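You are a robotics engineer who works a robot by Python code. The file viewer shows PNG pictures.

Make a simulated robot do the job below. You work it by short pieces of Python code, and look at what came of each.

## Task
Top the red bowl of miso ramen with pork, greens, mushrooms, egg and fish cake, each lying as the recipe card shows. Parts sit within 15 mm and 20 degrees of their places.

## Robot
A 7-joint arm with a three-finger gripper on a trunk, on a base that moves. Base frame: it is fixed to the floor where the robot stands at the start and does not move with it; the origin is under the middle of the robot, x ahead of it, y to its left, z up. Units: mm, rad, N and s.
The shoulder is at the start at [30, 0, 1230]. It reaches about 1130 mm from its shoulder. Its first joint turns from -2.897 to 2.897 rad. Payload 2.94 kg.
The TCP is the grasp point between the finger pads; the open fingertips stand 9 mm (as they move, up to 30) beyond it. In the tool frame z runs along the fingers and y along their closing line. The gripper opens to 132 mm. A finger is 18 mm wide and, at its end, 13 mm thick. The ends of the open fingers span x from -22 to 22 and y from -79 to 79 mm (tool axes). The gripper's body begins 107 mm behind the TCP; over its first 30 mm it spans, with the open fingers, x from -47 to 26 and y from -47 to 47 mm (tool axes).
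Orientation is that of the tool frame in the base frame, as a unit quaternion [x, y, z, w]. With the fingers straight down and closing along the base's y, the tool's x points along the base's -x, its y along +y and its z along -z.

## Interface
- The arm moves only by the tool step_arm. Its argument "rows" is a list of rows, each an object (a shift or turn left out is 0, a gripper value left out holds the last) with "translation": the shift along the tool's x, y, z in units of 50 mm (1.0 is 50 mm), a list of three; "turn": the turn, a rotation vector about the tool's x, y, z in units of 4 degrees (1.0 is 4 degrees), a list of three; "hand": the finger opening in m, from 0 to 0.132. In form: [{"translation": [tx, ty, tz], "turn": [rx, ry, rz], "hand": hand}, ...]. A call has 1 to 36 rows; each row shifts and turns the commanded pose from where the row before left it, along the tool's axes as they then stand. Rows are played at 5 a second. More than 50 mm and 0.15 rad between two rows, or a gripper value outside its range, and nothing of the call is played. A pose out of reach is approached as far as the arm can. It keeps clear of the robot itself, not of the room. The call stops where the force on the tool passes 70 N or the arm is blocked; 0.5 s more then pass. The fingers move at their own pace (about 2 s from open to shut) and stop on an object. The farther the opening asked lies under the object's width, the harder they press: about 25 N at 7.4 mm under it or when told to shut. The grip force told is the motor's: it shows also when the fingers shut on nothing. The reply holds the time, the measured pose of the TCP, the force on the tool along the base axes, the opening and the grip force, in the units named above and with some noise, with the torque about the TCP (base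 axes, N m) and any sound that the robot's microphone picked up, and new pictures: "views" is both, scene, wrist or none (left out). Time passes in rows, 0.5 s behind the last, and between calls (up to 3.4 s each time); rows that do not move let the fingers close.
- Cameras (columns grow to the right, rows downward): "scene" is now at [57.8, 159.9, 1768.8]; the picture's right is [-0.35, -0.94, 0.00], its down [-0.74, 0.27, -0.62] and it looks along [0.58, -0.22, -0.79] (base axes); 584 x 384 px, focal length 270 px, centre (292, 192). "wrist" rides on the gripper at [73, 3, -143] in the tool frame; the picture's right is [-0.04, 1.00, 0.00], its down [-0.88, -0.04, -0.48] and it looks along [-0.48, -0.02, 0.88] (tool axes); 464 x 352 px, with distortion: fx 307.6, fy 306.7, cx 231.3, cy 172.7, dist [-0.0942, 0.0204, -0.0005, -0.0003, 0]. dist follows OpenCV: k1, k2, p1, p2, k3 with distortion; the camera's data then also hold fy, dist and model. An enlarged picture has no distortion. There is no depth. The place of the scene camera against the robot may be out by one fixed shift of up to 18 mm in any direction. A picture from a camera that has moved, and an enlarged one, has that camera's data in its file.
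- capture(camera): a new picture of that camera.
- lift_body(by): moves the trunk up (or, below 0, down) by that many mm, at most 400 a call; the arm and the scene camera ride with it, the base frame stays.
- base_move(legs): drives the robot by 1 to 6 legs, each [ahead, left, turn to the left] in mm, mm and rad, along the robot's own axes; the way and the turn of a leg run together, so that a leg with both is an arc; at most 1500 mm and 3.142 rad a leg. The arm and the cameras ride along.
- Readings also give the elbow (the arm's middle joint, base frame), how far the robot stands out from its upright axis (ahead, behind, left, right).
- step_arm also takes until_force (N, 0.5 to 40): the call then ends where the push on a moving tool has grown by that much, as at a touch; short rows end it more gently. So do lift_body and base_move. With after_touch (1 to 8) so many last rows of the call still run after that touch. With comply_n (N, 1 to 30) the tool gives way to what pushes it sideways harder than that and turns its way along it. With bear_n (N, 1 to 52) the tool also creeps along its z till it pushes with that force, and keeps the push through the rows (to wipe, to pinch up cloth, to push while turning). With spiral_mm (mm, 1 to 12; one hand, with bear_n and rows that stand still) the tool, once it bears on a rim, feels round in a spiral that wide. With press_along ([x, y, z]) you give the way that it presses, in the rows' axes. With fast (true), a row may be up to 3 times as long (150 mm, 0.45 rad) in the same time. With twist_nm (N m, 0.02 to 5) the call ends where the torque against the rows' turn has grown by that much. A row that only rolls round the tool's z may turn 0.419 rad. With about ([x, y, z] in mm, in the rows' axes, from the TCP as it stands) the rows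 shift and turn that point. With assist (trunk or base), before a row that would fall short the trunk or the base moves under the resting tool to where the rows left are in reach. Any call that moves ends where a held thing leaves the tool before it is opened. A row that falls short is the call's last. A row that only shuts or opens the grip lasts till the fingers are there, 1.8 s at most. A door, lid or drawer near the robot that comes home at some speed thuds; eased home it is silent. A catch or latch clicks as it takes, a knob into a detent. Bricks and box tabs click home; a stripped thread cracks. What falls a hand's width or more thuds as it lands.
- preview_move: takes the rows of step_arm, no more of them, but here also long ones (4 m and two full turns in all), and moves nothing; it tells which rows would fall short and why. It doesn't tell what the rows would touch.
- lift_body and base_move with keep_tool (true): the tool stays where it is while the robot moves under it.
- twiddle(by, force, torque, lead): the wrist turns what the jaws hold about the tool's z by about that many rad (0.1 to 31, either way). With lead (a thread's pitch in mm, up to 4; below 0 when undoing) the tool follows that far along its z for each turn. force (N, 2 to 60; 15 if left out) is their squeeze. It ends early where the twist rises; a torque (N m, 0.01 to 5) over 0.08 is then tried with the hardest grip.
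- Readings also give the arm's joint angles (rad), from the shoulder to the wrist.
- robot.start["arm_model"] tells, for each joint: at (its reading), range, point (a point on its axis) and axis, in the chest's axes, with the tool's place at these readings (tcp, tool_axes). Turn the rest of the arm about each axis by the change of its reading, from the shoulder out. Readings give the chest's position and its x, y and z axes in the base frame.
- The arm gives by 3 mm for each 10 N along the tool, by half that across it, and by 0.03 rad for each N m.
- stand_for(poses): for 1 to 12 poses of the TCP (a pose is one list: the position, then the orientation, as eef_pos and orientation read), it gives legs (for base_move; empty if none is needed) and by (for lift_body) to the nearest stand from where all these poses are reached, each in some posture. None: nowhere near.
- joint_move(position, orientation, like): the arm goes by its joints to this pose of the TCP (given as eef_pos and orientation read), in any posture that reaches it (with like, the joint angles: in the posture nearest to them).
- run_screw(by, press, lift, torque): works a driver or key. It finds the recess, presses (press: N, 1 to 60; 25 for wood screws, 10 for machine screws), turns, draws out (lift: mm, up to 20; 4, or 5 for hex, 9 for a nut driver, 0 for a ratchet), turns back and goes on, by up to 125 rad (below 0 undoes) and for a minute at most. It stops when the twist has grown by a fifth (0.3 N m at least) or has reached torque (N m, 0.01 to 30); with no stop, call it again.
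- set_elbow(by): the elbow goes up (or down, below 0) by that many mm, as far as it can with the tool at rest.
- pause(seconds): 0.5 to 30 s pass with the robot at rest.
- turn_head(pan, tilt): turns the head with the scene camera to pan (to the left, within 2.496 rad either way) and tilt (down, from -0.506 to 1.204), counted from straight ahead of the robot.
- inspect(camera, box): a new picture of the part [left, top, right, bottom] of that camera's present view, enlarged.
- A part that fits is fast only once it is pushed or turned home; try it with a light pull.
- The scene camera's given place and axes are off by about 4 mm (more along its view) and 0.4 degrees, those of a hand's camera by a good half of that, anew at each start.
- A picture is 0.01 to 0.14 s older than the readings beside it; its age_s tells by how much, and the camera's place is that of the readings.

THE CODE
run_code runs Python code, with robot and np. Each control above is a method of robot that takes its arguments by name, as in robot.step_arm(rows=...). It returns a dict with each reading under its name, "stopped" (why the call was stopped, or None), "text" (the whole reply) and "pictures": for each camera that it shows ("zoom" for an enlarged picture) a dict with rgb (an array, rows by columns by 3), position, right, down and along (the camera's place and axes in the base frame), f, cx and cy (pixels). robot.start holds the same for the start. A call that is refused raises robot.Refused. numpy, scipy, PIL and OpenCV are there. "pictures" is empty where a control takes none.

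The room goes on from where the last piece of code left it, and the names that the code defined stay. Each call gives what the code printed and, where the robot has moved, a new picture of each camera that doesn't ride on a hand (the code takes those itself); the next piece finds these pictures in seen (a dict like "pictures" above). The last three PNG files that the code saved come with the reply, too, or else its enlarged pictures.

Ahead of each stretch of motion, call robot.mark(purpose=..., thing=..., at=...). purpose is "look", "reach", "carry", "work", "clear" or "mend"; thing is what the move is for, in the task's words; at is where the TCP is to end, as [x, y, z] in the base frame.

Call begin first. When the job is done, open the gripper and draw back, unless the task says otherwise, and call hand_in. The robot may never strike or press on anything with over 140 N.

Request:
begin()

```text
The code runs in /workdir/runs/start0.
time: 0.0
eef_pos: [480.0, -130.0, 1166.8]
orientation: [0.0, 1.0, 0.001, -0.001]
force: [-0.4, -0.6, 0.5]
wrist_torque: [0.03, 0.0, 0.01]
gripper_width: 132.0
grasp_force: 0.1
joint angles: [0.286, -0.033, 0.38, 1.864, 0.0, 0.93, -0.286]
elbow: [131.9, -29.3, 1649.4]
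trunk travel left (down, up): [-294.0, 246.0]
robot x, y, heading: [1.0, -2.5, -0.002]
stands out: [539.0, 270.0, 274.0, 270.0]
chest position: [4.8, -0.2, 1229.1]
chest axes: [[1.0, 0.0, -0.0033], [0.0, 1.0, -0.0001], [0.0033, 0.0001, 1.0]]
head pan, tilt: [-0.354, 0.902]
at 0 s; pictures: scene
```

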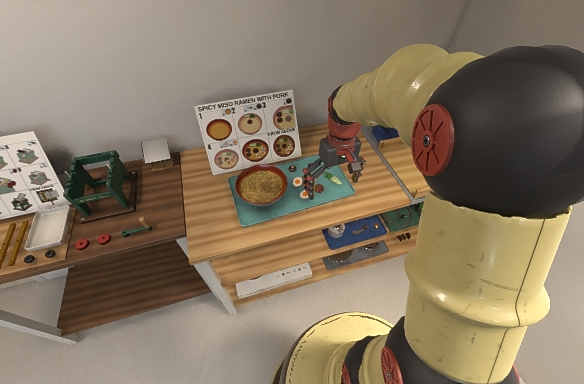

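```python
from PIL import Image
print(robot.start.keys())
print(robot.start['arm_model'])
def sv(p,name):
    Image.fromarray(np.asarray(p['rgb']).astype('uint8')).save(name)
def meta(p): return {k:v for k,v in p.items() if k!='rgb'}
r=robot.inspect(camera='scene',box=[190,85,310,180]); card=r['pictures']['zoom']; print(meta(card), card['rgb'].shape); sv(card,'card.png')
r=robot.inspect(camera='scene',box=[225,140,365,232]); mat=r['pictures']['zoom']; print(meta(mat)); sv(mat,'mat.png')
r=robot.capture(camera='wrist'); w0=r['pictures']['wrist']; print(meta(w0)); sv(w0,'w0.png')
```

```text
dict_keys(['stopped', 'text', 'time', 'eef_pos', 'orientation', 'force', 'wrist_torque', 'gripper_width', 'grasp_force', 'joint angles', 'elbow', 'trunk travel left (down, up)', 'robot x, y, heading', 'stands out', 'chest position', 'chest axes', 'head pan, tilt', 'pictures', 'arm_model'])
{'at': [0.28658, -0.03386, 0.38013, 1.86331, 0.0007, 0.92974, -0.28693], 'range': [[-2.86234, 2.86234], [-1.46608, 2.05949], [-0.45379, 1.65806], [0.03491, 2.56563], [-2.86234, 2.86234], [-2.00713, 2.00713], [-3.00197, 3.00197]], 'point': [[26.5, -0.1, -176.8], [25.9, -0.1, 1.2], [17.9, 2.0, 224.6], [127.5, -30.5, 421.2], [253.1, -67.5, 376.2], [469.9, -131.2, 209.6], [470.3, -131.2, 139.6]], 'axis': [[0.0033, 0.0001, -1.0], [0.2826, 0.9592, 0.0011], [0.2826, 0.9592, 0.0011], [0.2826, 0.9592, 0.0011], [0.7721, -0.2269, -0.5936], [0.2831, 0.9591, 0.0016], [0.0057, 0.0, -1.0]], 'slides': [False, False, False, False, False, False, False], 'tcp': [471.4, -131.2, -58.4], 'tool_axes': [[-1.0, 0.0, -0.0057], [0.0, 1.0, 0.0], [0.0057, 0.0, -1.0]]}
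{'position': array([  57.8,  159.9, 1768.8]), 'right': array([-0.3471, -0.9378,  0.0013]), 'down': array([-0.738 ,  0.2723, -0.6174]), 'along': array([ 0.5787, -0.2152, -0.7866]), 'f': 1093.0, 'cx': 461.8, 'cy': 432.5, 'age_s': 0.03} (384, 584, 3)
{'position': array([  57.8,  159.9, 1768.8]), 'right': array([-0.3471, -0.9378,  0.0013]), 'down': array([-0.738 ,  0.2723, -0.6174]), 'along': array([ 0.5787, -0.2152, -0.7866]), 'f': 1127.9, 'cx': 279.5, 'cy': 217.0, 'age_s': 0.03}
{'position': array([ 406.9, -125.7, 1310.6]), 'right': array([ 0.042 ,  0.9992, -0.0017]), 'down': array([ 0.8797, -0.0361,  0.4742]), 'along': array([ 0.4738, -0.0214, -0.8804]), 'f': 307.6, 'cx': 231.3, 'cy': 172.7, 'fy': 306.7, 'dist': array([-0.0942,  0.0204, -0.0005, -0.0003,  0.    ]), 'model': 'radial', 'age_s': 0.038}
at 0 s; pictures: card.png, mat.png, w0.png
```

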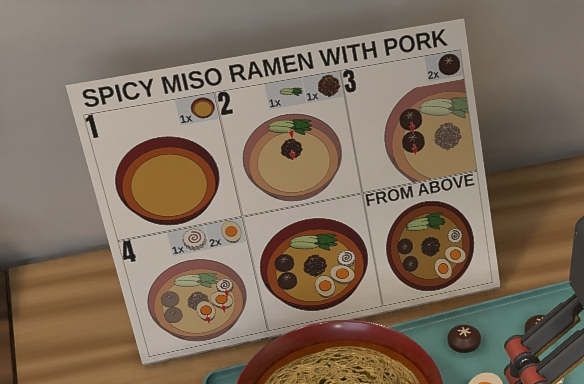

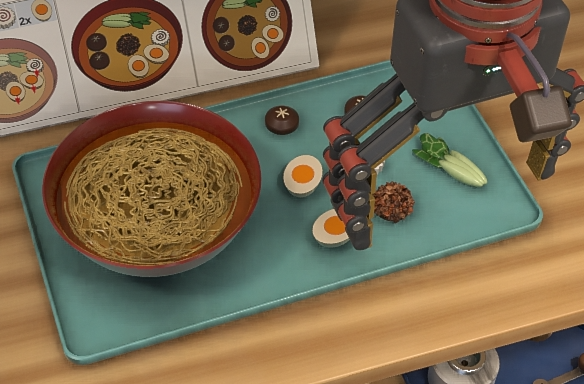

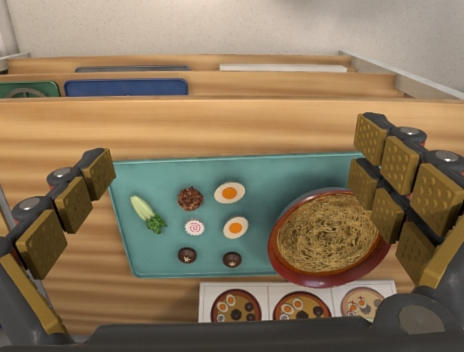

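```python
def zoom(cam,box,name=None,up=2):
    p=robot.inspect(camera=cam,box=box)['pictures']['zoom']
    if name:
        im=Image.fromarray(np.asarray(p['rgb']).astype('uint8')); im=im.resize((im.width*up,im.height*up),Image.LANCZOS); im.save(name)
    return p
za=zoom('scene',[264,126,304,162],'a.png'); print(meta(za))
zb=zoom('scene',[205,130,275,178],'b.png'); print(meta(zb))
zc=zoom('scene',[230,92,300,138],'c.png'); print(meta(zc))
```

```text
{'position': array([  57.8,  159.9, 1768.8]), 'right': array([-0.3471, -0.9378,  0.0013]), 'down': array([-0.738 ,  0.2723, -0.6174]), 'along': array([ 0.5787, -0.2152, -0.7866]), 'f': 2884.3, 'cx': 377.3, 'cy': 704.0, 'age_s': 0.03}
{'position': array([  57.8,  159.9, 1768.8]), 'right': array([-0.3471, -0.9378,  0.0013]), 'down': array([-0.738 ,  0.2723, -0.6174]), 'along': array([ 0.5787, -0.2152, -0.7866]), 'f': 2163.2, 'cx': 708.0, 'cy': 496.0, 'age_s': 0.03}
{'position': array([  57.8,  159.9, 1768.8]), 'right': array([-0.3471, -0.9378,  0.0013]), 'down': array([-0.738 ,  0.2723, -0.6174]), 'along': array([ 0.5787, -0.2152, -0.7866]), 'f': 2255.9, 'cx': 517.3, 'cy': 834.4, 'age_s': 0.03}
at 0 s; pictures: a.png, b.png, c.png
```

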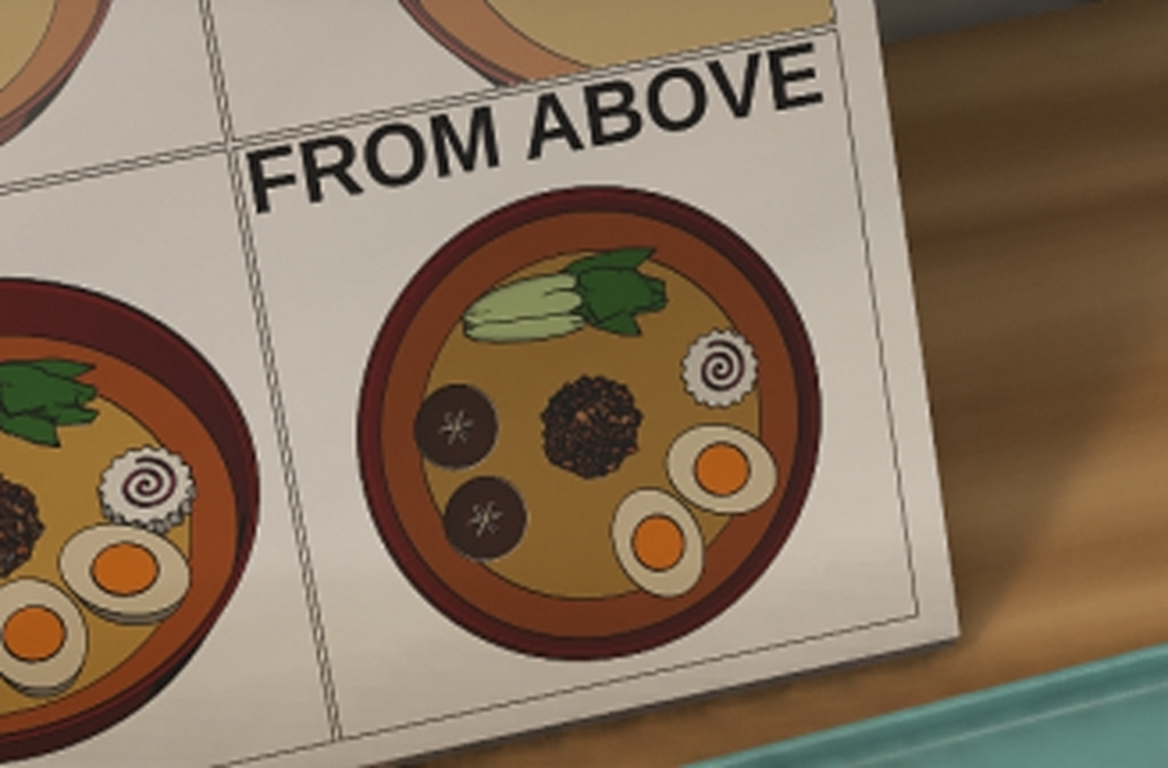

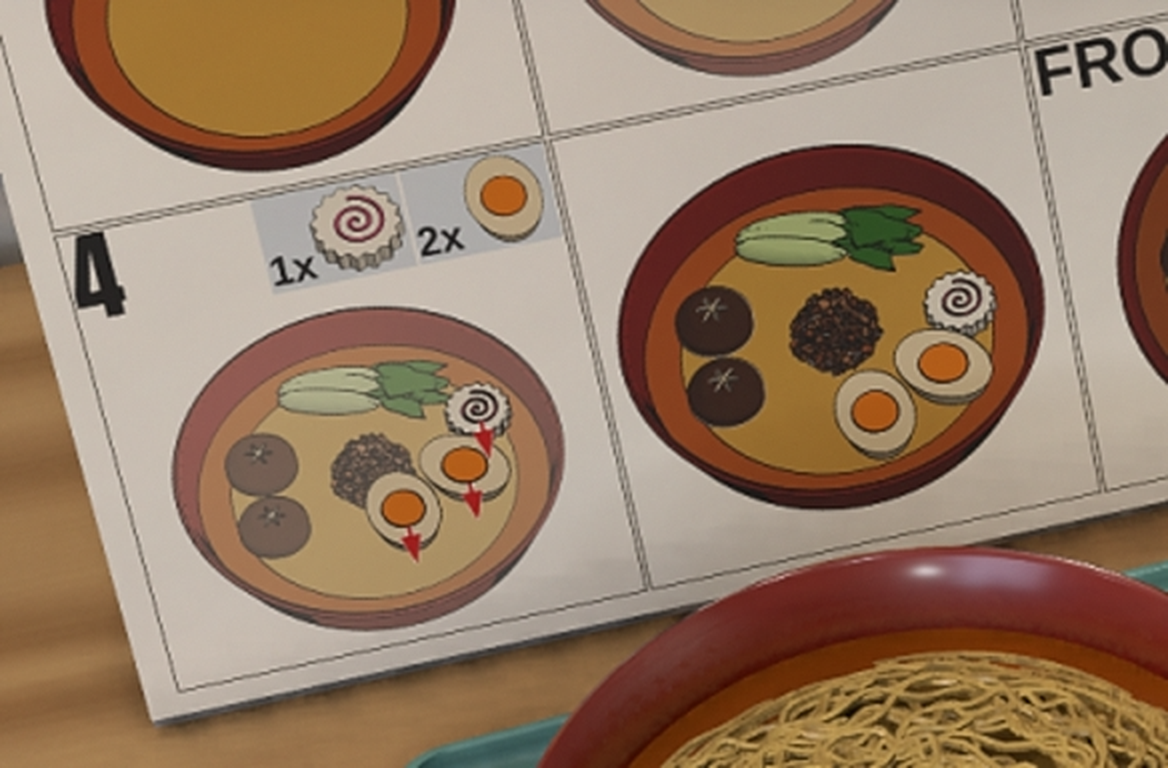

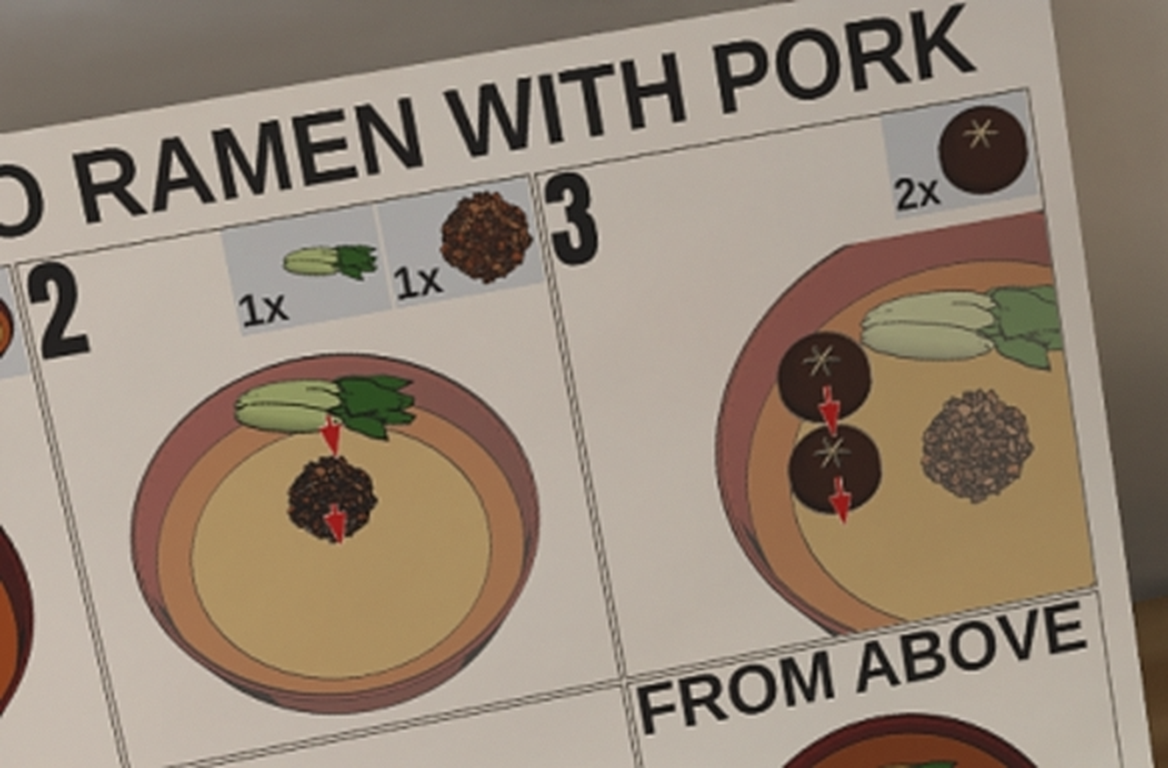

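```python
wa=zoom('wrist',[120,170,260,276],'a.png'); print(meta(wa), wa['rgb'].shape)
wb=zoom('wrist',[255,175,405,295],'b.png'); print(meta(wb))
sa=zoom('scene',[285,155,350,205],'c.png'); print(meta(sa))
```

```text
{'position': array([ 406.9, -125.7, 1310.6]), 'right': array([ 0.042 ,  0.9992, -0.0017]), 'down': array([ 0.8797, -0.0361,  0.4742]), 'along': array([ 0.4738, -0.0214, -0.8804]), 'f': 998.5, 'cx': 369.5, 'cy': 9.4, 'age_s': 0.038} (354, 464, 3)
{'position': array([ 406.9, -125.7, 1310.6]), 'right': array([ 0.042 ,  0.9992, -0.0017]), 'down': array([ 0.8797, -0.0361,  0.4742]), 'along': array([ 0.4738, -0.0214, -0.8804]), 'f': 864.5, 'cx': -56.9, 'cy': -6.7, 'age_s': 0.038}
{'position': array([  57.8,  159.9, 1768.8]), 'right': array([-0.3471, -0.9378,  0.0013]), 'down': array([-0.738 ,  0.2723, -0.6174]), 'along': array([ 0.5787, -0.2152, -0.7866]), 'f': 2076.7, 'cx': 96.2, 'cy': 284.2, 'age_s': 0.03}
at 0 s; pictures: a.png, b.png, c.png
```

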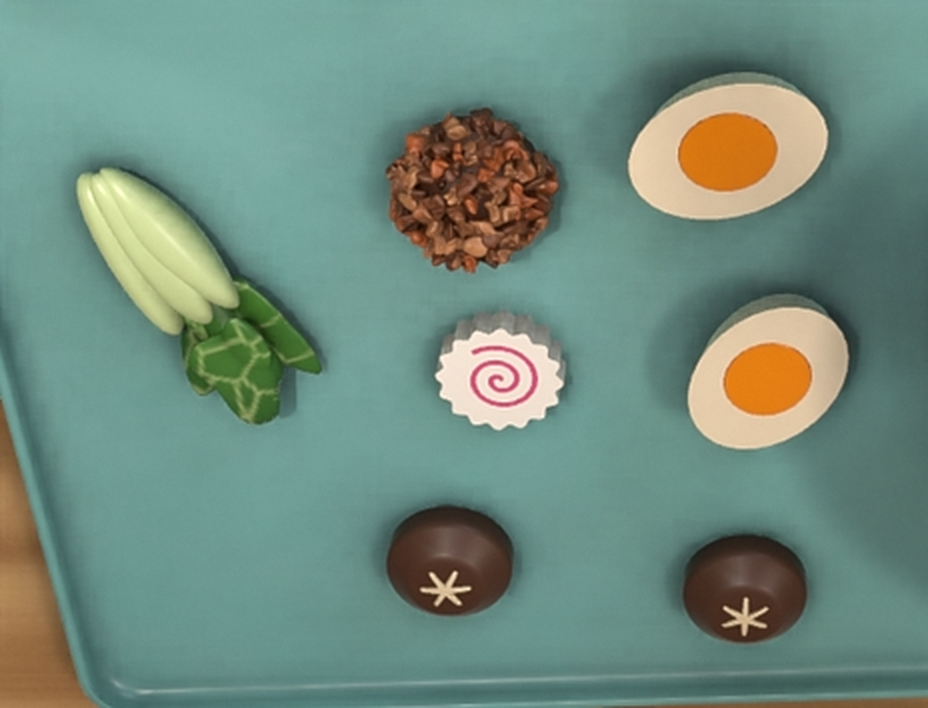

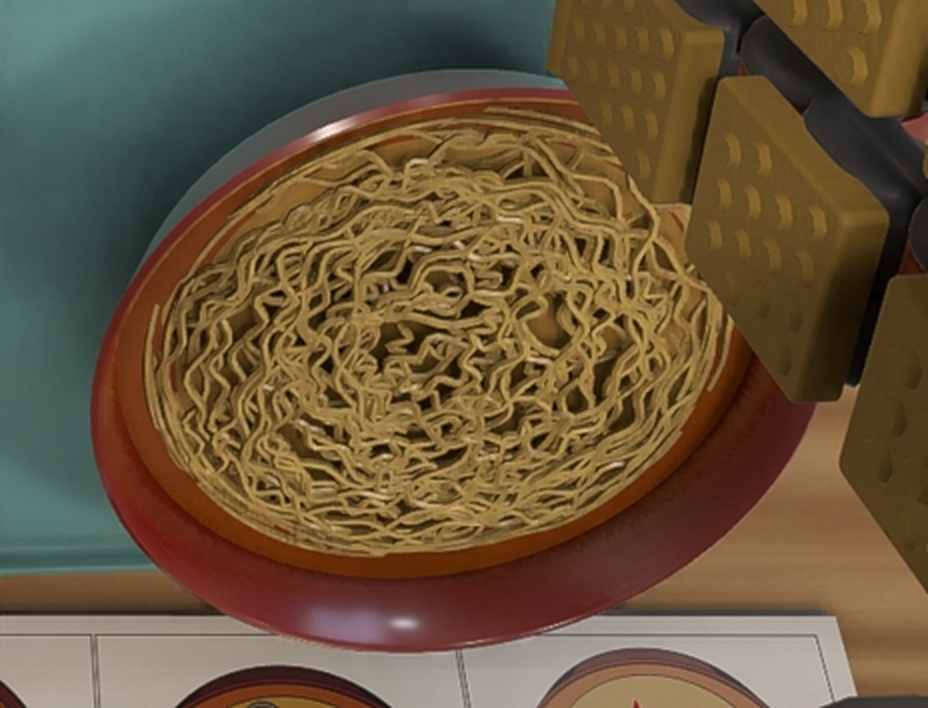

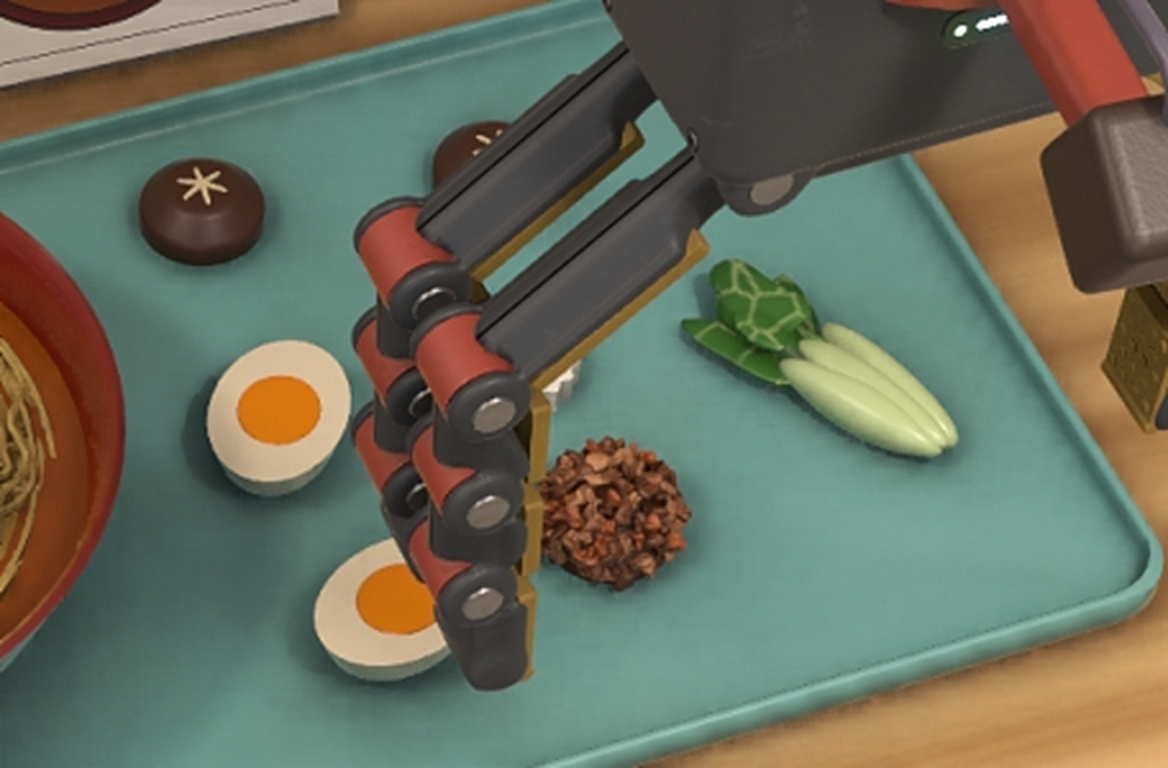

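```python
import cv2
from scipy.spatial.transform import Rotation as Rot
from scipy.optimize import least_squares
np.set_printoptions(precision=2,suppress=True,linewidth=150)
def ray(p,u,v,up=1):
    u=(u+0.5)/up-0.5; v=(v+0.5)/up-0.5
    if 'dist' in p:
        K=np.array([[p['f'],0,p['cx']],[0,p['fy'],p['cy']],[0,0,1.]])
        x,y=cv2.undistortPoints(np.array([[[u,v]]],float),K,np.array(p['dist']))[0,0]
    else: x=(u-p['cx'])/p['f']; y=(v-p['cy'])/p['f']
    d=np.array(p['along'])+x*np.array(p['right'])+y*np.array(p['down'])
    return np.array(p['position'],float), d/np.linalg.norm(d)
def tri(*rays):
    A=np.zeros((3,3));b=np.zeros(3)
    for o,d in rays:
        M=np.eye(3)-np.outer(d,d);A+=M;b+=M@o
    X=np.linalg.solve(A,b)
    return X,[np.linalg.norm(np.cross(X-o,d)) for o,d in rays]
def onz(r,z):
    o,d=r; return o+d*(z-o[2])/d[2]
def proj(p,X):
    X=np.atleast_2d(X)-np.array(p['position'])
    z=X@p['along']; x=X@p['right']/z; y=X@p['down']/z
    if 'dist' in p:
        k1,k2,p1,p2,k3=p['dist']; r2=x*x+y*y; s=1+k1*r2+k2*r2*r2+k3*r2**3
        x,y=x*s+2*p1*x*y+p2*(r2+2*x*x), y*s+p1*(r2+2*y*y)+2*p2*x*y
    return np.stack([x*p['f']+p['cx'],y*p.get('fy',p['f'])+p['cy']],-1)
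F={'m1':((745,617),(202,185)),'m2':((446,589),(490,143)),'eggfar':((767.5,379),(279,410)),'eggnear':((727.5,152),(399,598)),'leaf':((320,373),(682,326)),'stem':((96,173),(942,447)),'pork':((472,190),(612,512))}
for k,(a,b) in F.items():
    print(k,*tri(ray(wa,*a,2),ray(sa,*b,2)))
print('tray nr',tri(ray(w0,107,163),ray(mat,545,222)))
print('card br',tri(ray(w0,200,283),ray(za,958,637,2)))
print('card bl',tri(ray(wb,835,616,2),ray(zb,152,721,2)))
print(robot.start['pictures'].keys())
wc=zoom('wrist',[190,270,300,335],'a.png'); print(meta(wc))
sb=zoom('scene',[228,158,298,212],'b.png'); print(meta(sb))
sg=zoom('scene',[292,120,382,205],'c.png'); print(meta(sg))
```

```text
m1 [ 869.47 -144.61  849.74] [np.float64(1.830722295609443), np.float64(1.830722295609507)]
m2 [ 873.07 -241.81  829.76] [np.float64(1.7432422588611924), np.float64(1.7432422588613665)]
eggfar [ 774.73 -133.8   852.62] [np.float64(2.5608492304816495), np.float64(2.5608492304815167)]
eggnear [ 697.58 -141.05  853.29] [np.float64(3.535114055354775), np.float64(3.5351140553547027)]
leaf [ 794.91 -273.95  814.93] [np.float64(1.1615670443371795), np.float64(1.1615670443372896)]
stem [ 711.1  -321.04  830.34] [np.float64(3.776819888856542), np.float64(3.7768198888564974)]
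pork [ 713.07 -213.38  843.03] [np.float64(3.1144810321981624), np.float64(3.114481032198066)]
tray nr (array([ 613.33, -331.08,  880.34]), [np.float64(1.452088138121756), np.float64(1.4520881381215733)])
card br (array([ 944.69, -219.47,  829.69]), [np.float64(0.396862009931267), np.float64(0.3968620099314243)])
card bl (array([948.29, 212.08, 845.97]), [np.float64(4.014938390174105), np.float64(4.014938390173985)])
dict_keys(['scene', 'wrist'])
{'position': array([ 406.9, -125.7, 1310.6]), 'right': array([ 0.04,  1.  , -0.  ]), 'down': array([ 0.88, -0.04,  0.47]), 'along': array([ 0.47, -0.02, -0.88]), 'f': 1258.4, 'cx': 173.7, 'cy': -368.2, 'age_s': 0.038}
{'position': array([  57.8,  159.9, 1768.8]), 'right': array([-0.35, -0.94,  0.  ]), 'down': array([-0.74,  0.27, -0.62]), 'along': array([ 0.58, -0.22, -0.79]), 'f': 1922.8, 'cx': 498.2, 'cy': 241.8, 'age_s': 0.03}
{'position': array([  57.8,  159.9, 1768.8]), 'right': array([-0.35, -0.94,  0.  ]), 'down': array([-0.74,  0.27, -0.62]), 'along': array([ 0.58, -0.22, -0.79]), 'f': 1221.6, 'cx': 88.7, 'cy': 325.3, 'age_s': 0.03}
at 0 s; pictures: a.png, b.png, c.png
```

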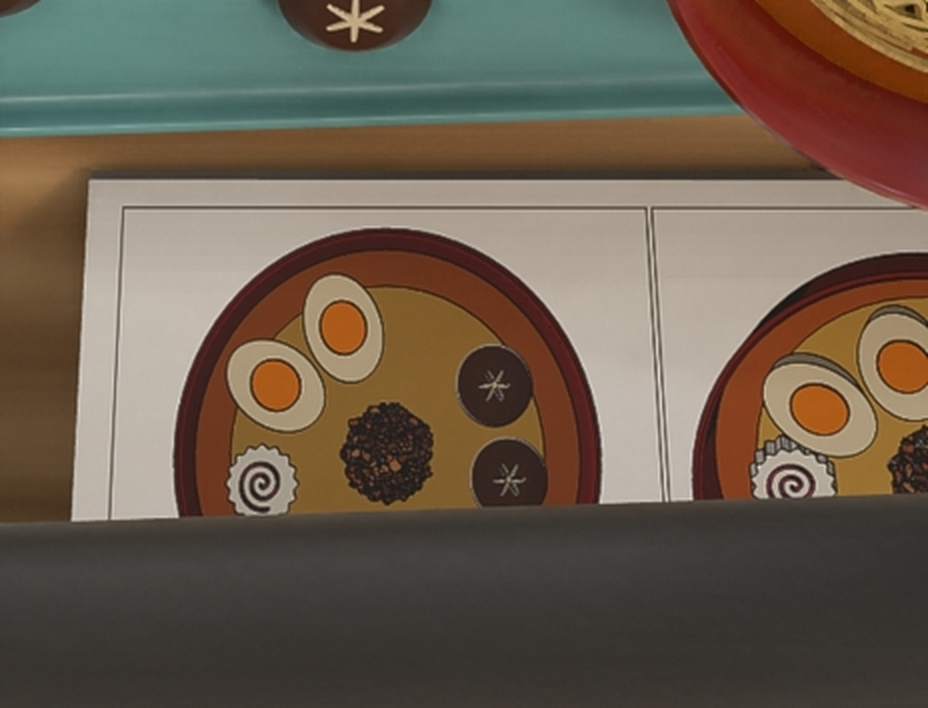

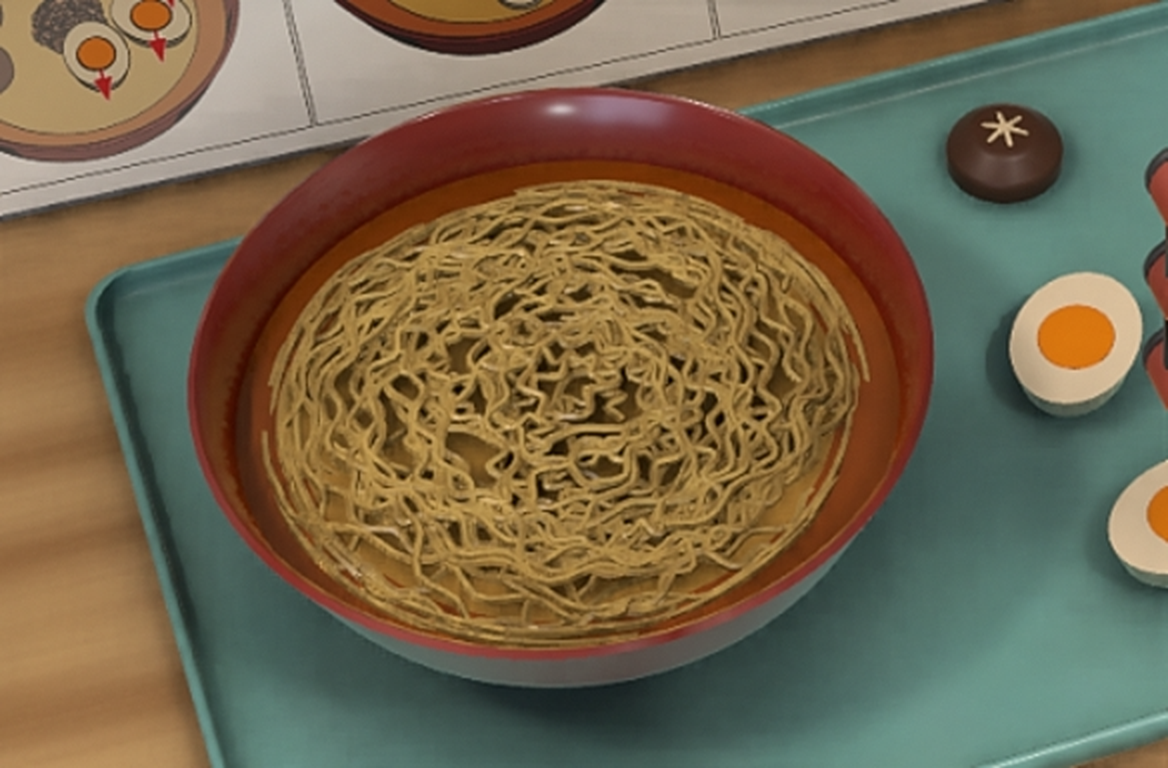

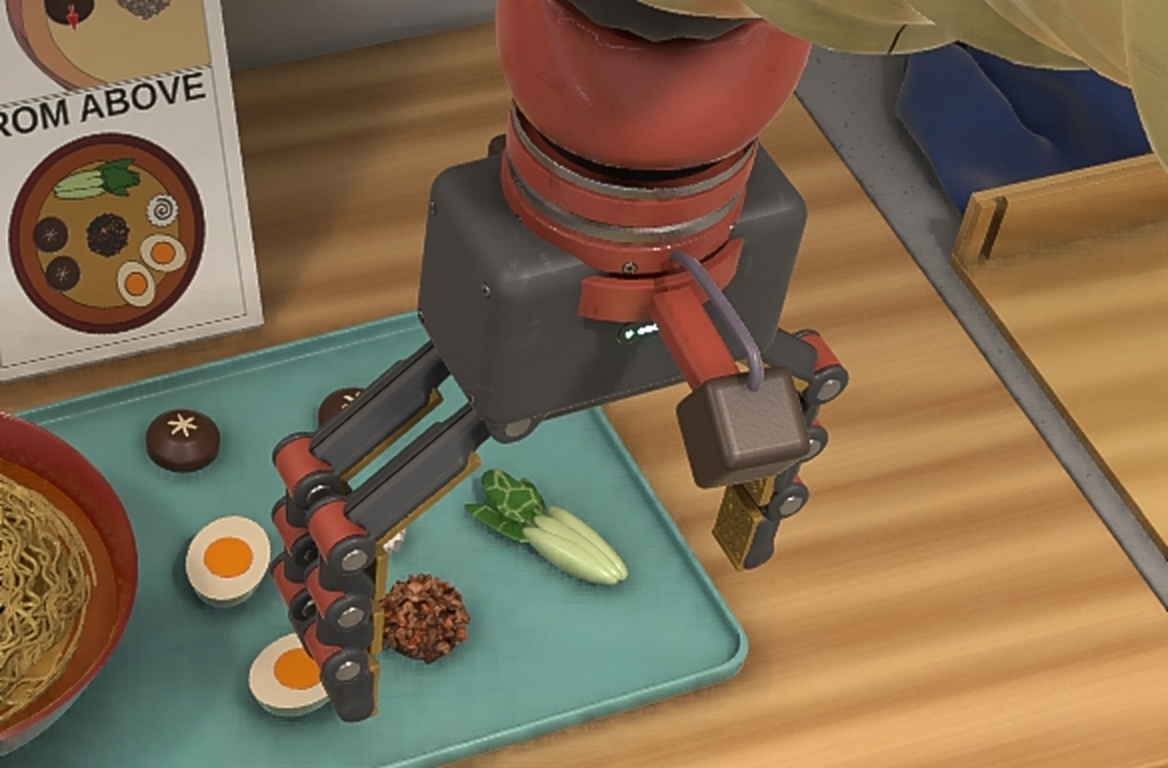

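```python
src=np.array([[236,150],[835,30],[917,614],[342,738]],np.float32)
src=(src+0.5)/2-0.5
W=900
dst=np.array([[0,0],[W,0],[W,W],[0,W]],np.float32)
H=cv2.getPerspectiveTransform(src,dst)
rc=cv2.warpPerspective(np.asarray(za['rgb']).astype('uint8'),H,(W,W),flags=cv2.INTER_CUBIC)
g=rc.astype(float)
m=((g[...,1]<100)).astype('uint8'); m[:115]=0
cs,_=cv2.findContours(m,cv2.RETR_EXTERNAL,cv2.CHAIN_APPROX_NONE)
c=max(cs,key=cv2.contourArea); e=cv2.fitEllipse(c); print(e, cv2.boundingRect(c))
x,y,w,h=cv2.boundingRect(c)
A=np.array([[800/w,0,450-(x+w/2-0.5)*800/w],[0,800/h,450-(y+h/2-0.5)*800/h],[0,0,1]])
rc2=cv2.warpPerspective(np.asarray(za['rgb']).astype('uint8'),A@H,(900,900),flags=cv2.INTER_CUBIC)
rc2b=np.clip(rc2.astype(float)*1.4,0,255).astype('uint8')
Image.fromarray(rc2b).save('a.png')
```

```text
((448.1626281738281, 508.76837158203125), (703.7239990234375, 718.281982421875), 2.303190231323242) (96, 149, 705, 720)
at 0 s; pictures: a.png
```

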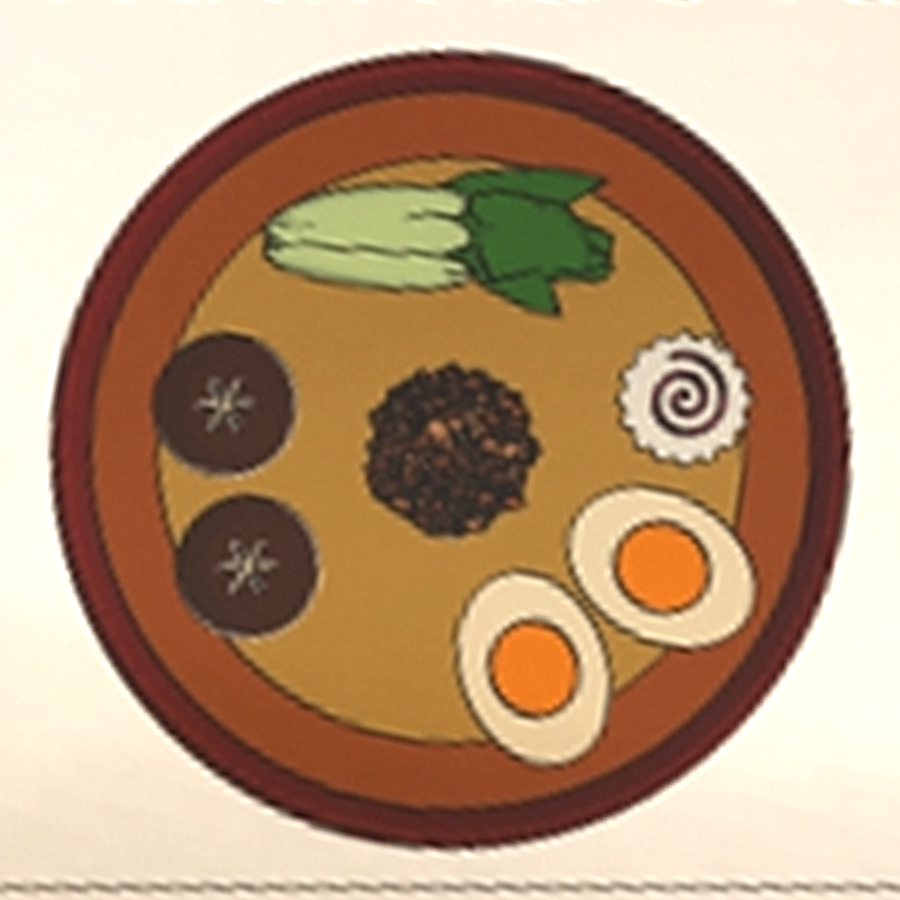

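```python
rimS=[(189,390),(205,310+10),(240,240),(340,153),(450,105),(575,87),(700,103),(800,150),(900,245),(934,345),(915,440),(860,527),(760,605),(650,648),(550,659),(450,648),(330,609),(240,533),(200,455)]
rimW=[(91,410),(105,335),(150,250),(230,177),(330,122),(450,91),(540,88),(110,495),(160,570),(250,630),(400,652),(550,627),(680,560),(770,480),(813,410)]
def res(q):
    out=[]
    for p,L in ((sb,rimS),(wb,rimW)):
        for u in L:
            X=onz(ray(p,*u,2),q[2]); out.append(np.hypot(X[0]-q[0],X[1]-q[1])-q[3])
    return out
s=least_squares(res,[770,50,900,110]); print(s.x, s.fun)
for z in (890,900,910,920):
  for p,L in ((sb,rimS),(wb,rimW)):
    P=np.array([onz(ray(p,*u,2),z) for u in L])
    s=least_squares(lambda q:np.hypot(P[:,0]-q[0],P[:,1]-q[1])-q[2],[770,50,110]); print(z,s.x,np.std(s.fun))
def ortho(p,z,xc,yc,half,scale):
    n=int(2*half*scale)
    j,i=np.meshgrid(np.arange(n),np.arange(n))
    X=np.stack([xc-(i-n/2)/scale, yc-(j-n/2)/scale, np.full(i.shape,z,float)],-1).reshape(-1,3)
    uv=proj(p,X).reshape(n,n,2).astype(np.float32)
    return cv2.remap(np.asarray(p['rgb']).astype('uint8'),uv[...,0],uv[...,1],cv2.INTER_CUBIC)
Image.fromarray(ortho(wa,850,780,-210,125,4)).save('a.png')
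wd=zoom('wrist',[212,288,242,322],'b.png'); print(meta(wd))
```

```text
[774.92  27.55 909.56 108.47] [ 0.02 -0.31  2.97  3.58  3.99  3.45  2.08 -0.69 -0.92 -0.76 -2.36 -2.87 -2.93 -2.58 -3.29 -4.12 -2.45 -1.82 -1.24 -1.22  0.09  2.59  3.61  5.09
  5.89  6.06 -3.05 -2.65 -1.19 -3.06 -2.95 -2.72  0.73  3.05]
890 [794.63  24.43 110.51] 0.8980078755239919
890 [788.03  36.58 114.86] 1.0382962501162232
900 [786.24  25.97 109.25] 0.8877893061620811
900 [778.97  32.72 112.13] 1.013610176646969
910 [777.86  27.51 107.99] 0.8775707368001655
910 [769.91  28.86 109.39] 0.9889241031777479
920 [769.47  29.06 106.73] 0.8673521674382676
920 [760.85  25.01 106.66] 0.9642380297084956
{'position': array([ 406.9, -125.7, 1310.6]), 'right': array([ 0.04,  1.  , -0.  ]), 'down': array([ 0.88, -0.04,  0.47]), 'along': array([ 0.47, -0.02, -0.88]), 'f': 3027.9, 'cx': 274.9, 'cy': -1154.7, 'age_s': 0.038}
at 0 s; pictures: a.png, b.png
```

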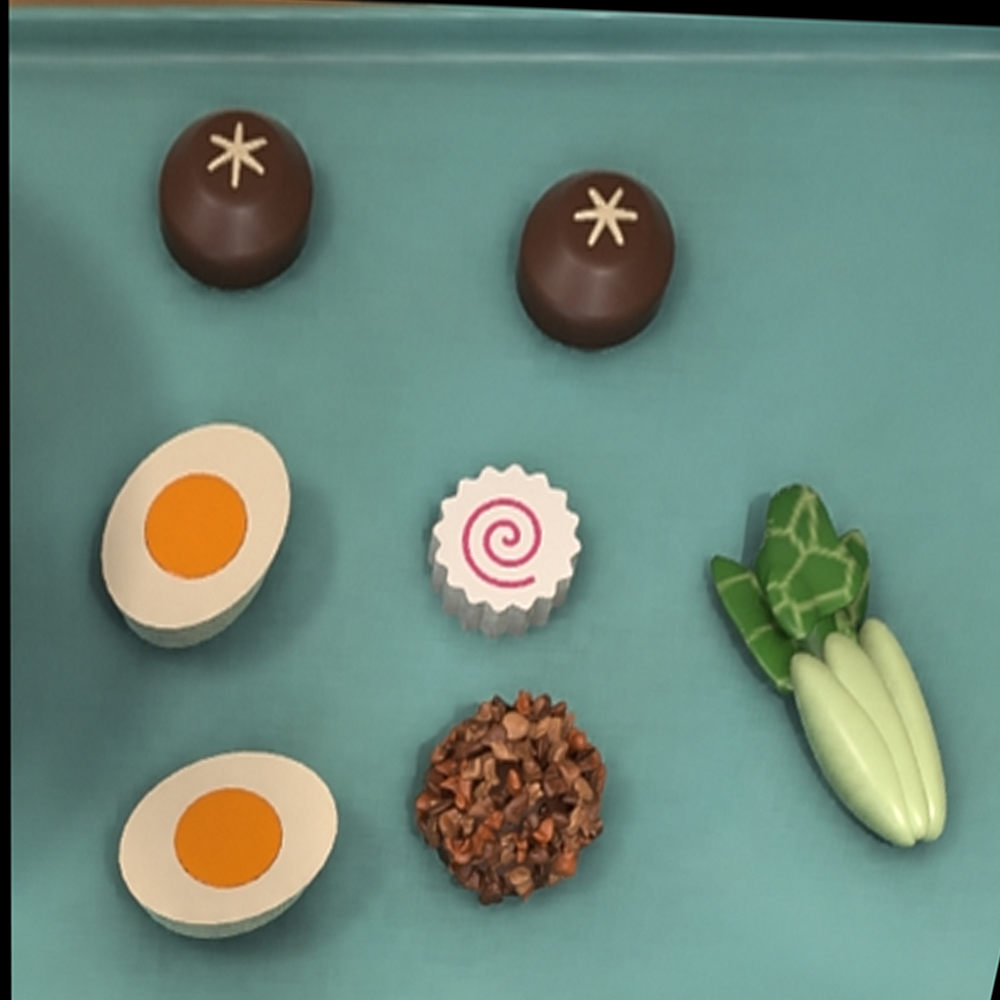

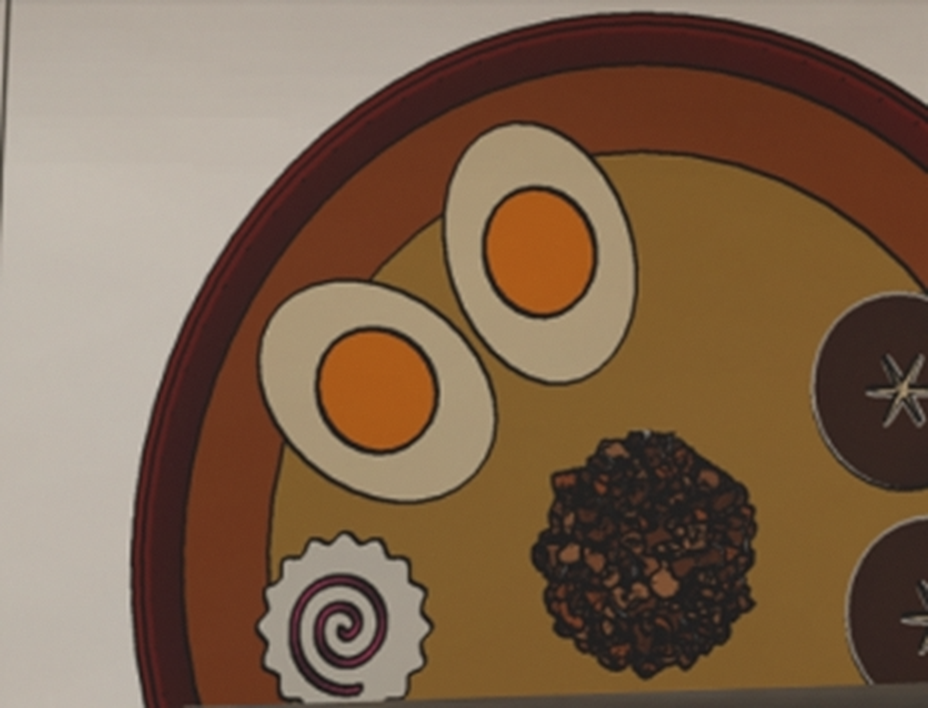

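```python
R0=Rot.from_quat([0,1,0,0])
def Ry(psi): return Rot.from_euler('z',psi,degrees=True)*R0
def pose(p,psi): return [float(v) for v in p]+[float(v) for v in Ry(psi).as_quat()]
for u,v in ((20,98),(230,98),(440,100)): print(onz(ray(w0,u,v),828))
for u,v in ((190,263),(300,233),(410,203)): print(onz(ray(robot.start['pictures']['scene'],u,v),828))
PS=[pose([735,-300,850],22),pose([830,40,910],-90),pose([830,40,1000],-90),pose([860,-240,850],0),pose([870,-145,850],0),pose([860,-240,980],0),pose([700,-140,850],-60),pose([712,5,910],20)]
print(robot.stand_for(poses=PS))
print(robot.start['text'])
```

```text
[ 512.49 -479.14  828.  ]
[ 531.97 -133.83  828.  ]
[544.58 211.95 828.  ]
[569.09 368.1  828.  ]
[545.77 -55.65 828.  ]
[ 518.49 -551.51  828.  ]
{'stopped': None, 'text': 'legs: [[225.0, 0.0, 0.0]]\nby: 0.0', 'legs': [[225.0, 0.0, 0.0]], 'by': 0.0, 'pictures': {}}
time: 0.0
eef_pos: [480.0, -130.0, 1166.8]
orientation: [0.0, 1.0, 0.001, -0.001]
force: [-0.4, -0.6, 0.5]
wrist_torque: [0.03, 0.0, 0.01]
gripper_width: 132.0
grasp_force: 0.1
joint angles: [0.286, -0.033, 0.38, 1.864, 0.0, 0.93, -0.286]
elbow: [131.9, -29.3, 1649.4]
trunk travel left (down, up): [-294.0, 246.0]
robot x, y, heading: [1.0, -2.5, -0.002]
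stands out: [539.0, 270.0, 274.0, 270.0]
chest position: [4.8, -0.2, 1229.1]
chest axes: [[1.0, 0.0, -0.0033], [0.0, 1.0, -0.0001], [0.0033, 0.0001, 1.0]]
head pan, tilt: [-0.354, 0.902]
at 0 s; pictures: scene
```

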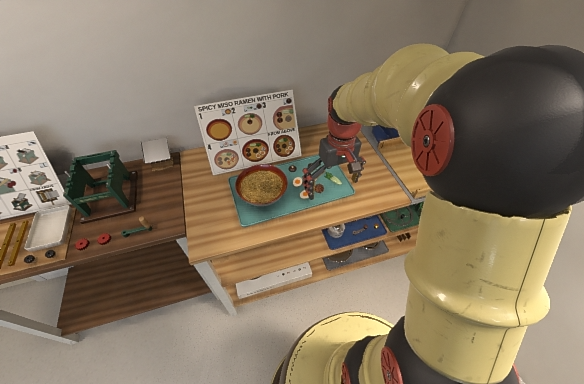

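```python
def rows_from(poses,start,hands=None):
    p,R=start; rows=[]
    for i,(q,Q) in enumerate(poses):
        row={'translation':[float(v) for v in R.inv().apply(np.array(q)-p)/50],'turn':[float(v) for v in np.degrees((R.inv()*Q).as_rotvec())/4]}
        if hands is not None and hands[i] is not None: row['hand']=float(hands[i])/1000
        rows.append(row); p=np.array(q,float);R=Q
    return rows
st=(np.array(robot.start['eef_pos']),Rot.from_quat(robot.start['orientation']))
for dx in (150,190,225):
    for P,psi in (([860,-240,850],0),([870,-145,850],0),([860,-240,980],0),([700,-140,850],-60)):
        r=robot.preview_move(rows=rows_from([(np.array(P)-[dx,0,0],Ry(psi))],st))
        print(dx,P,r['text'])
```

```text
150 [860, -240, 850] every row is in reach
150 [870, -145, 850] every row is in reach
150 [860, -240, 980] every row is in reach
150 [700, -140, 850] every row is in reach
190 [860, -240, 850] every row is in reach
190 [870, -145, 850] every row is in reach
190 [860, -240, 980] every row is in reach
190 [700, -140, 850] every row is in reach
225 [860, -240, 850] every row is in reach
225 [870, -145, 850] every row is in reach
225 [860, -240, 980] every row is in reach
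225 [700, -140, 850] every row is in reach
at 0 s; pictures: scene
```

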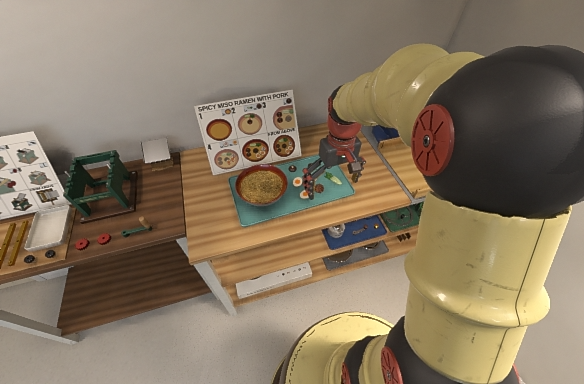

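```python
w0z=zoom('wrist',[95,135,405,300])
robot.mark(purpose='reach',thing='greens',at=[660,-130,1167])
r=robot.base_move(legs=[[180,0,0]]); print(r['text']); last=r
w1=robot.capture(camera='wrist')['pictures']['wrist']; print(meta(w1))
Image.fromarray(w1['rgb']).resize((928,704),Image.LANCZOS).save('a.png')
```

```text
time: 2.2
eef_pos: [661.7, -132.2, 1168.1]
orientation: [0.002, 1.0, 0.0, 0.0]
force: [0.1, -0.3, 0.3]
wrist_torque: [0.0, 0.02, -0.05]
gripper_width: 132.0
grasp_force: 0.1
joint angles: [0.288, -0.037, 0.38, 1.866, 0.0, 0.93, -0.288]
elbow: [317.6, -31.1, 1650.7]
trunk travel left (down, up): [-294.0, 246.0]
robot x, y, heading: [185.5, 5.3, 0.001]
stands out: [537.0, 285.0, 274.0, 270.0]
chest position: [186.6, -0.4, 1230.0]
chest axes: [[1.0, -0.0036, -0.0024], [0.0036, 1.0, -0.0001], [0.0024, 0.0001, 1.0]]
head pan, tilt: [-0.354, 0.902]
{'position': array([ 589. , -128.8, 1310.9]), 'right': array([ 0.05,  1.  , -0.  ]), 'down': array([ 0.88, -0.04,  0.48]), 'along': array([ 0.48, -0.02, -0.88]), 'f': 307.6, 'cx': 231.3, 'cy': 172.7, 'fy': 306.7, 'dist': array([-0.09,  0.02, -0.  , -0.  ,  0.  ]), 'model': 'radial', 'age_s': 0.038}
at 2 s; pictures: scene, a.png
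```

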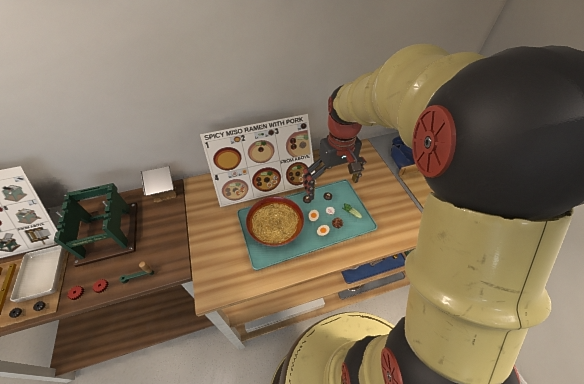

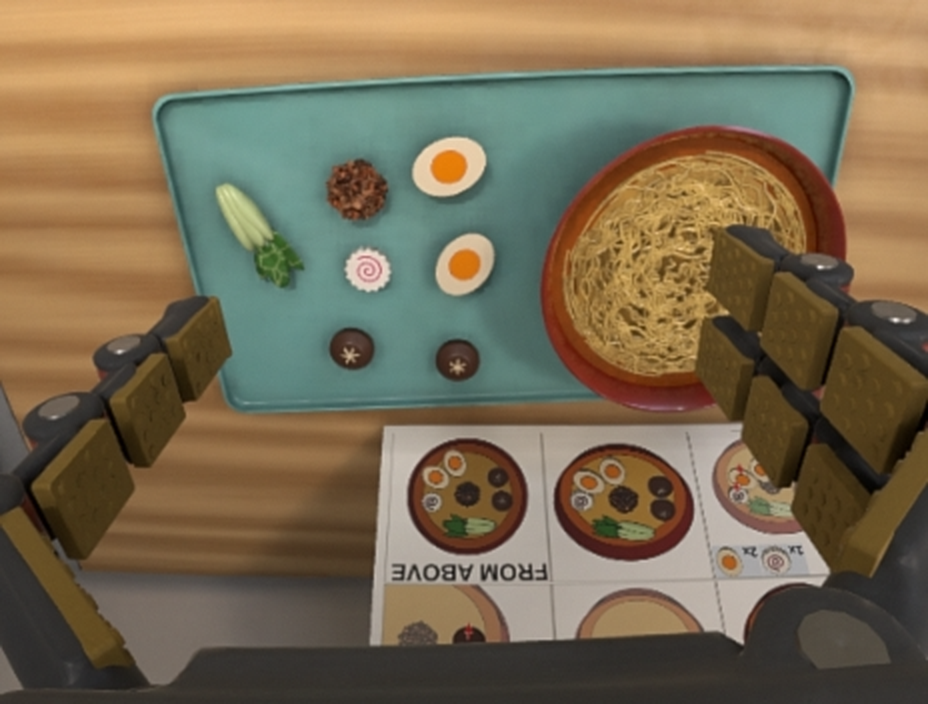

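```python
np.set_printoptions(precision=3,suppress=True,linewidth=150)
w1a=zoom('wrist',[100,60,255,198],'a.png'); print(meta(w1a))
w1c=zoom('wrist',[185,208,283,298],'b.png'); print(meta(w1c))
w1b=zoom('wrist',[262,55,430,212],'c.png'); print(meta(w1b))
w1z=zoom('wrist',[65,25,440,220])
s1a=zoom('scene',[298,186,370,242])
s1b=zoom('scene',[240,190,312,252])
s1z=zoom('scene',[230,170,385,275])
w1pork=zoom('wrist',[158,75,200,115]); w1cpork=zoom('wrist',[214,232,254,264])
```

```text
{'position': array([ 589. , -128.8, 1310.9]), 'right': array([ 0.047,  0.999, -0.001]), 'down': array([ 0.879, -0.041,  0.476]), 'along': array([ 0.475, -0.023, -0.879]), 'f': 767.1, 'cx': 370.4, 'cy': 289.9, 'age_s': 0.038}
{'position': array([ 589. , -128.8, 1310.9]), 'right': array([ 0.047,  0.999, -0.001]), 'down': array([ 0.879, -0.041,  0.476]), 'along': array([ 0.475, -0.023, -0.879]), 'f': 1177.1, 'cx': 221.2, 'cy': -135.8, 'age_s': 0.038}
{'position': array([ 589. , -128.8, 1310.9]), 'right': array([ 0.047,  0.999, -0.001]), 'down': array([ 0.879, -0.041,  0.476]), 'along': array([ 0.475, -0.023, -0.879]), 'f': 658.9, 'cx': -25.5, 'cy': 266.2, 'age_s': 0.038}
at 2 s; pictures: a.png, b.png, c.png
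```

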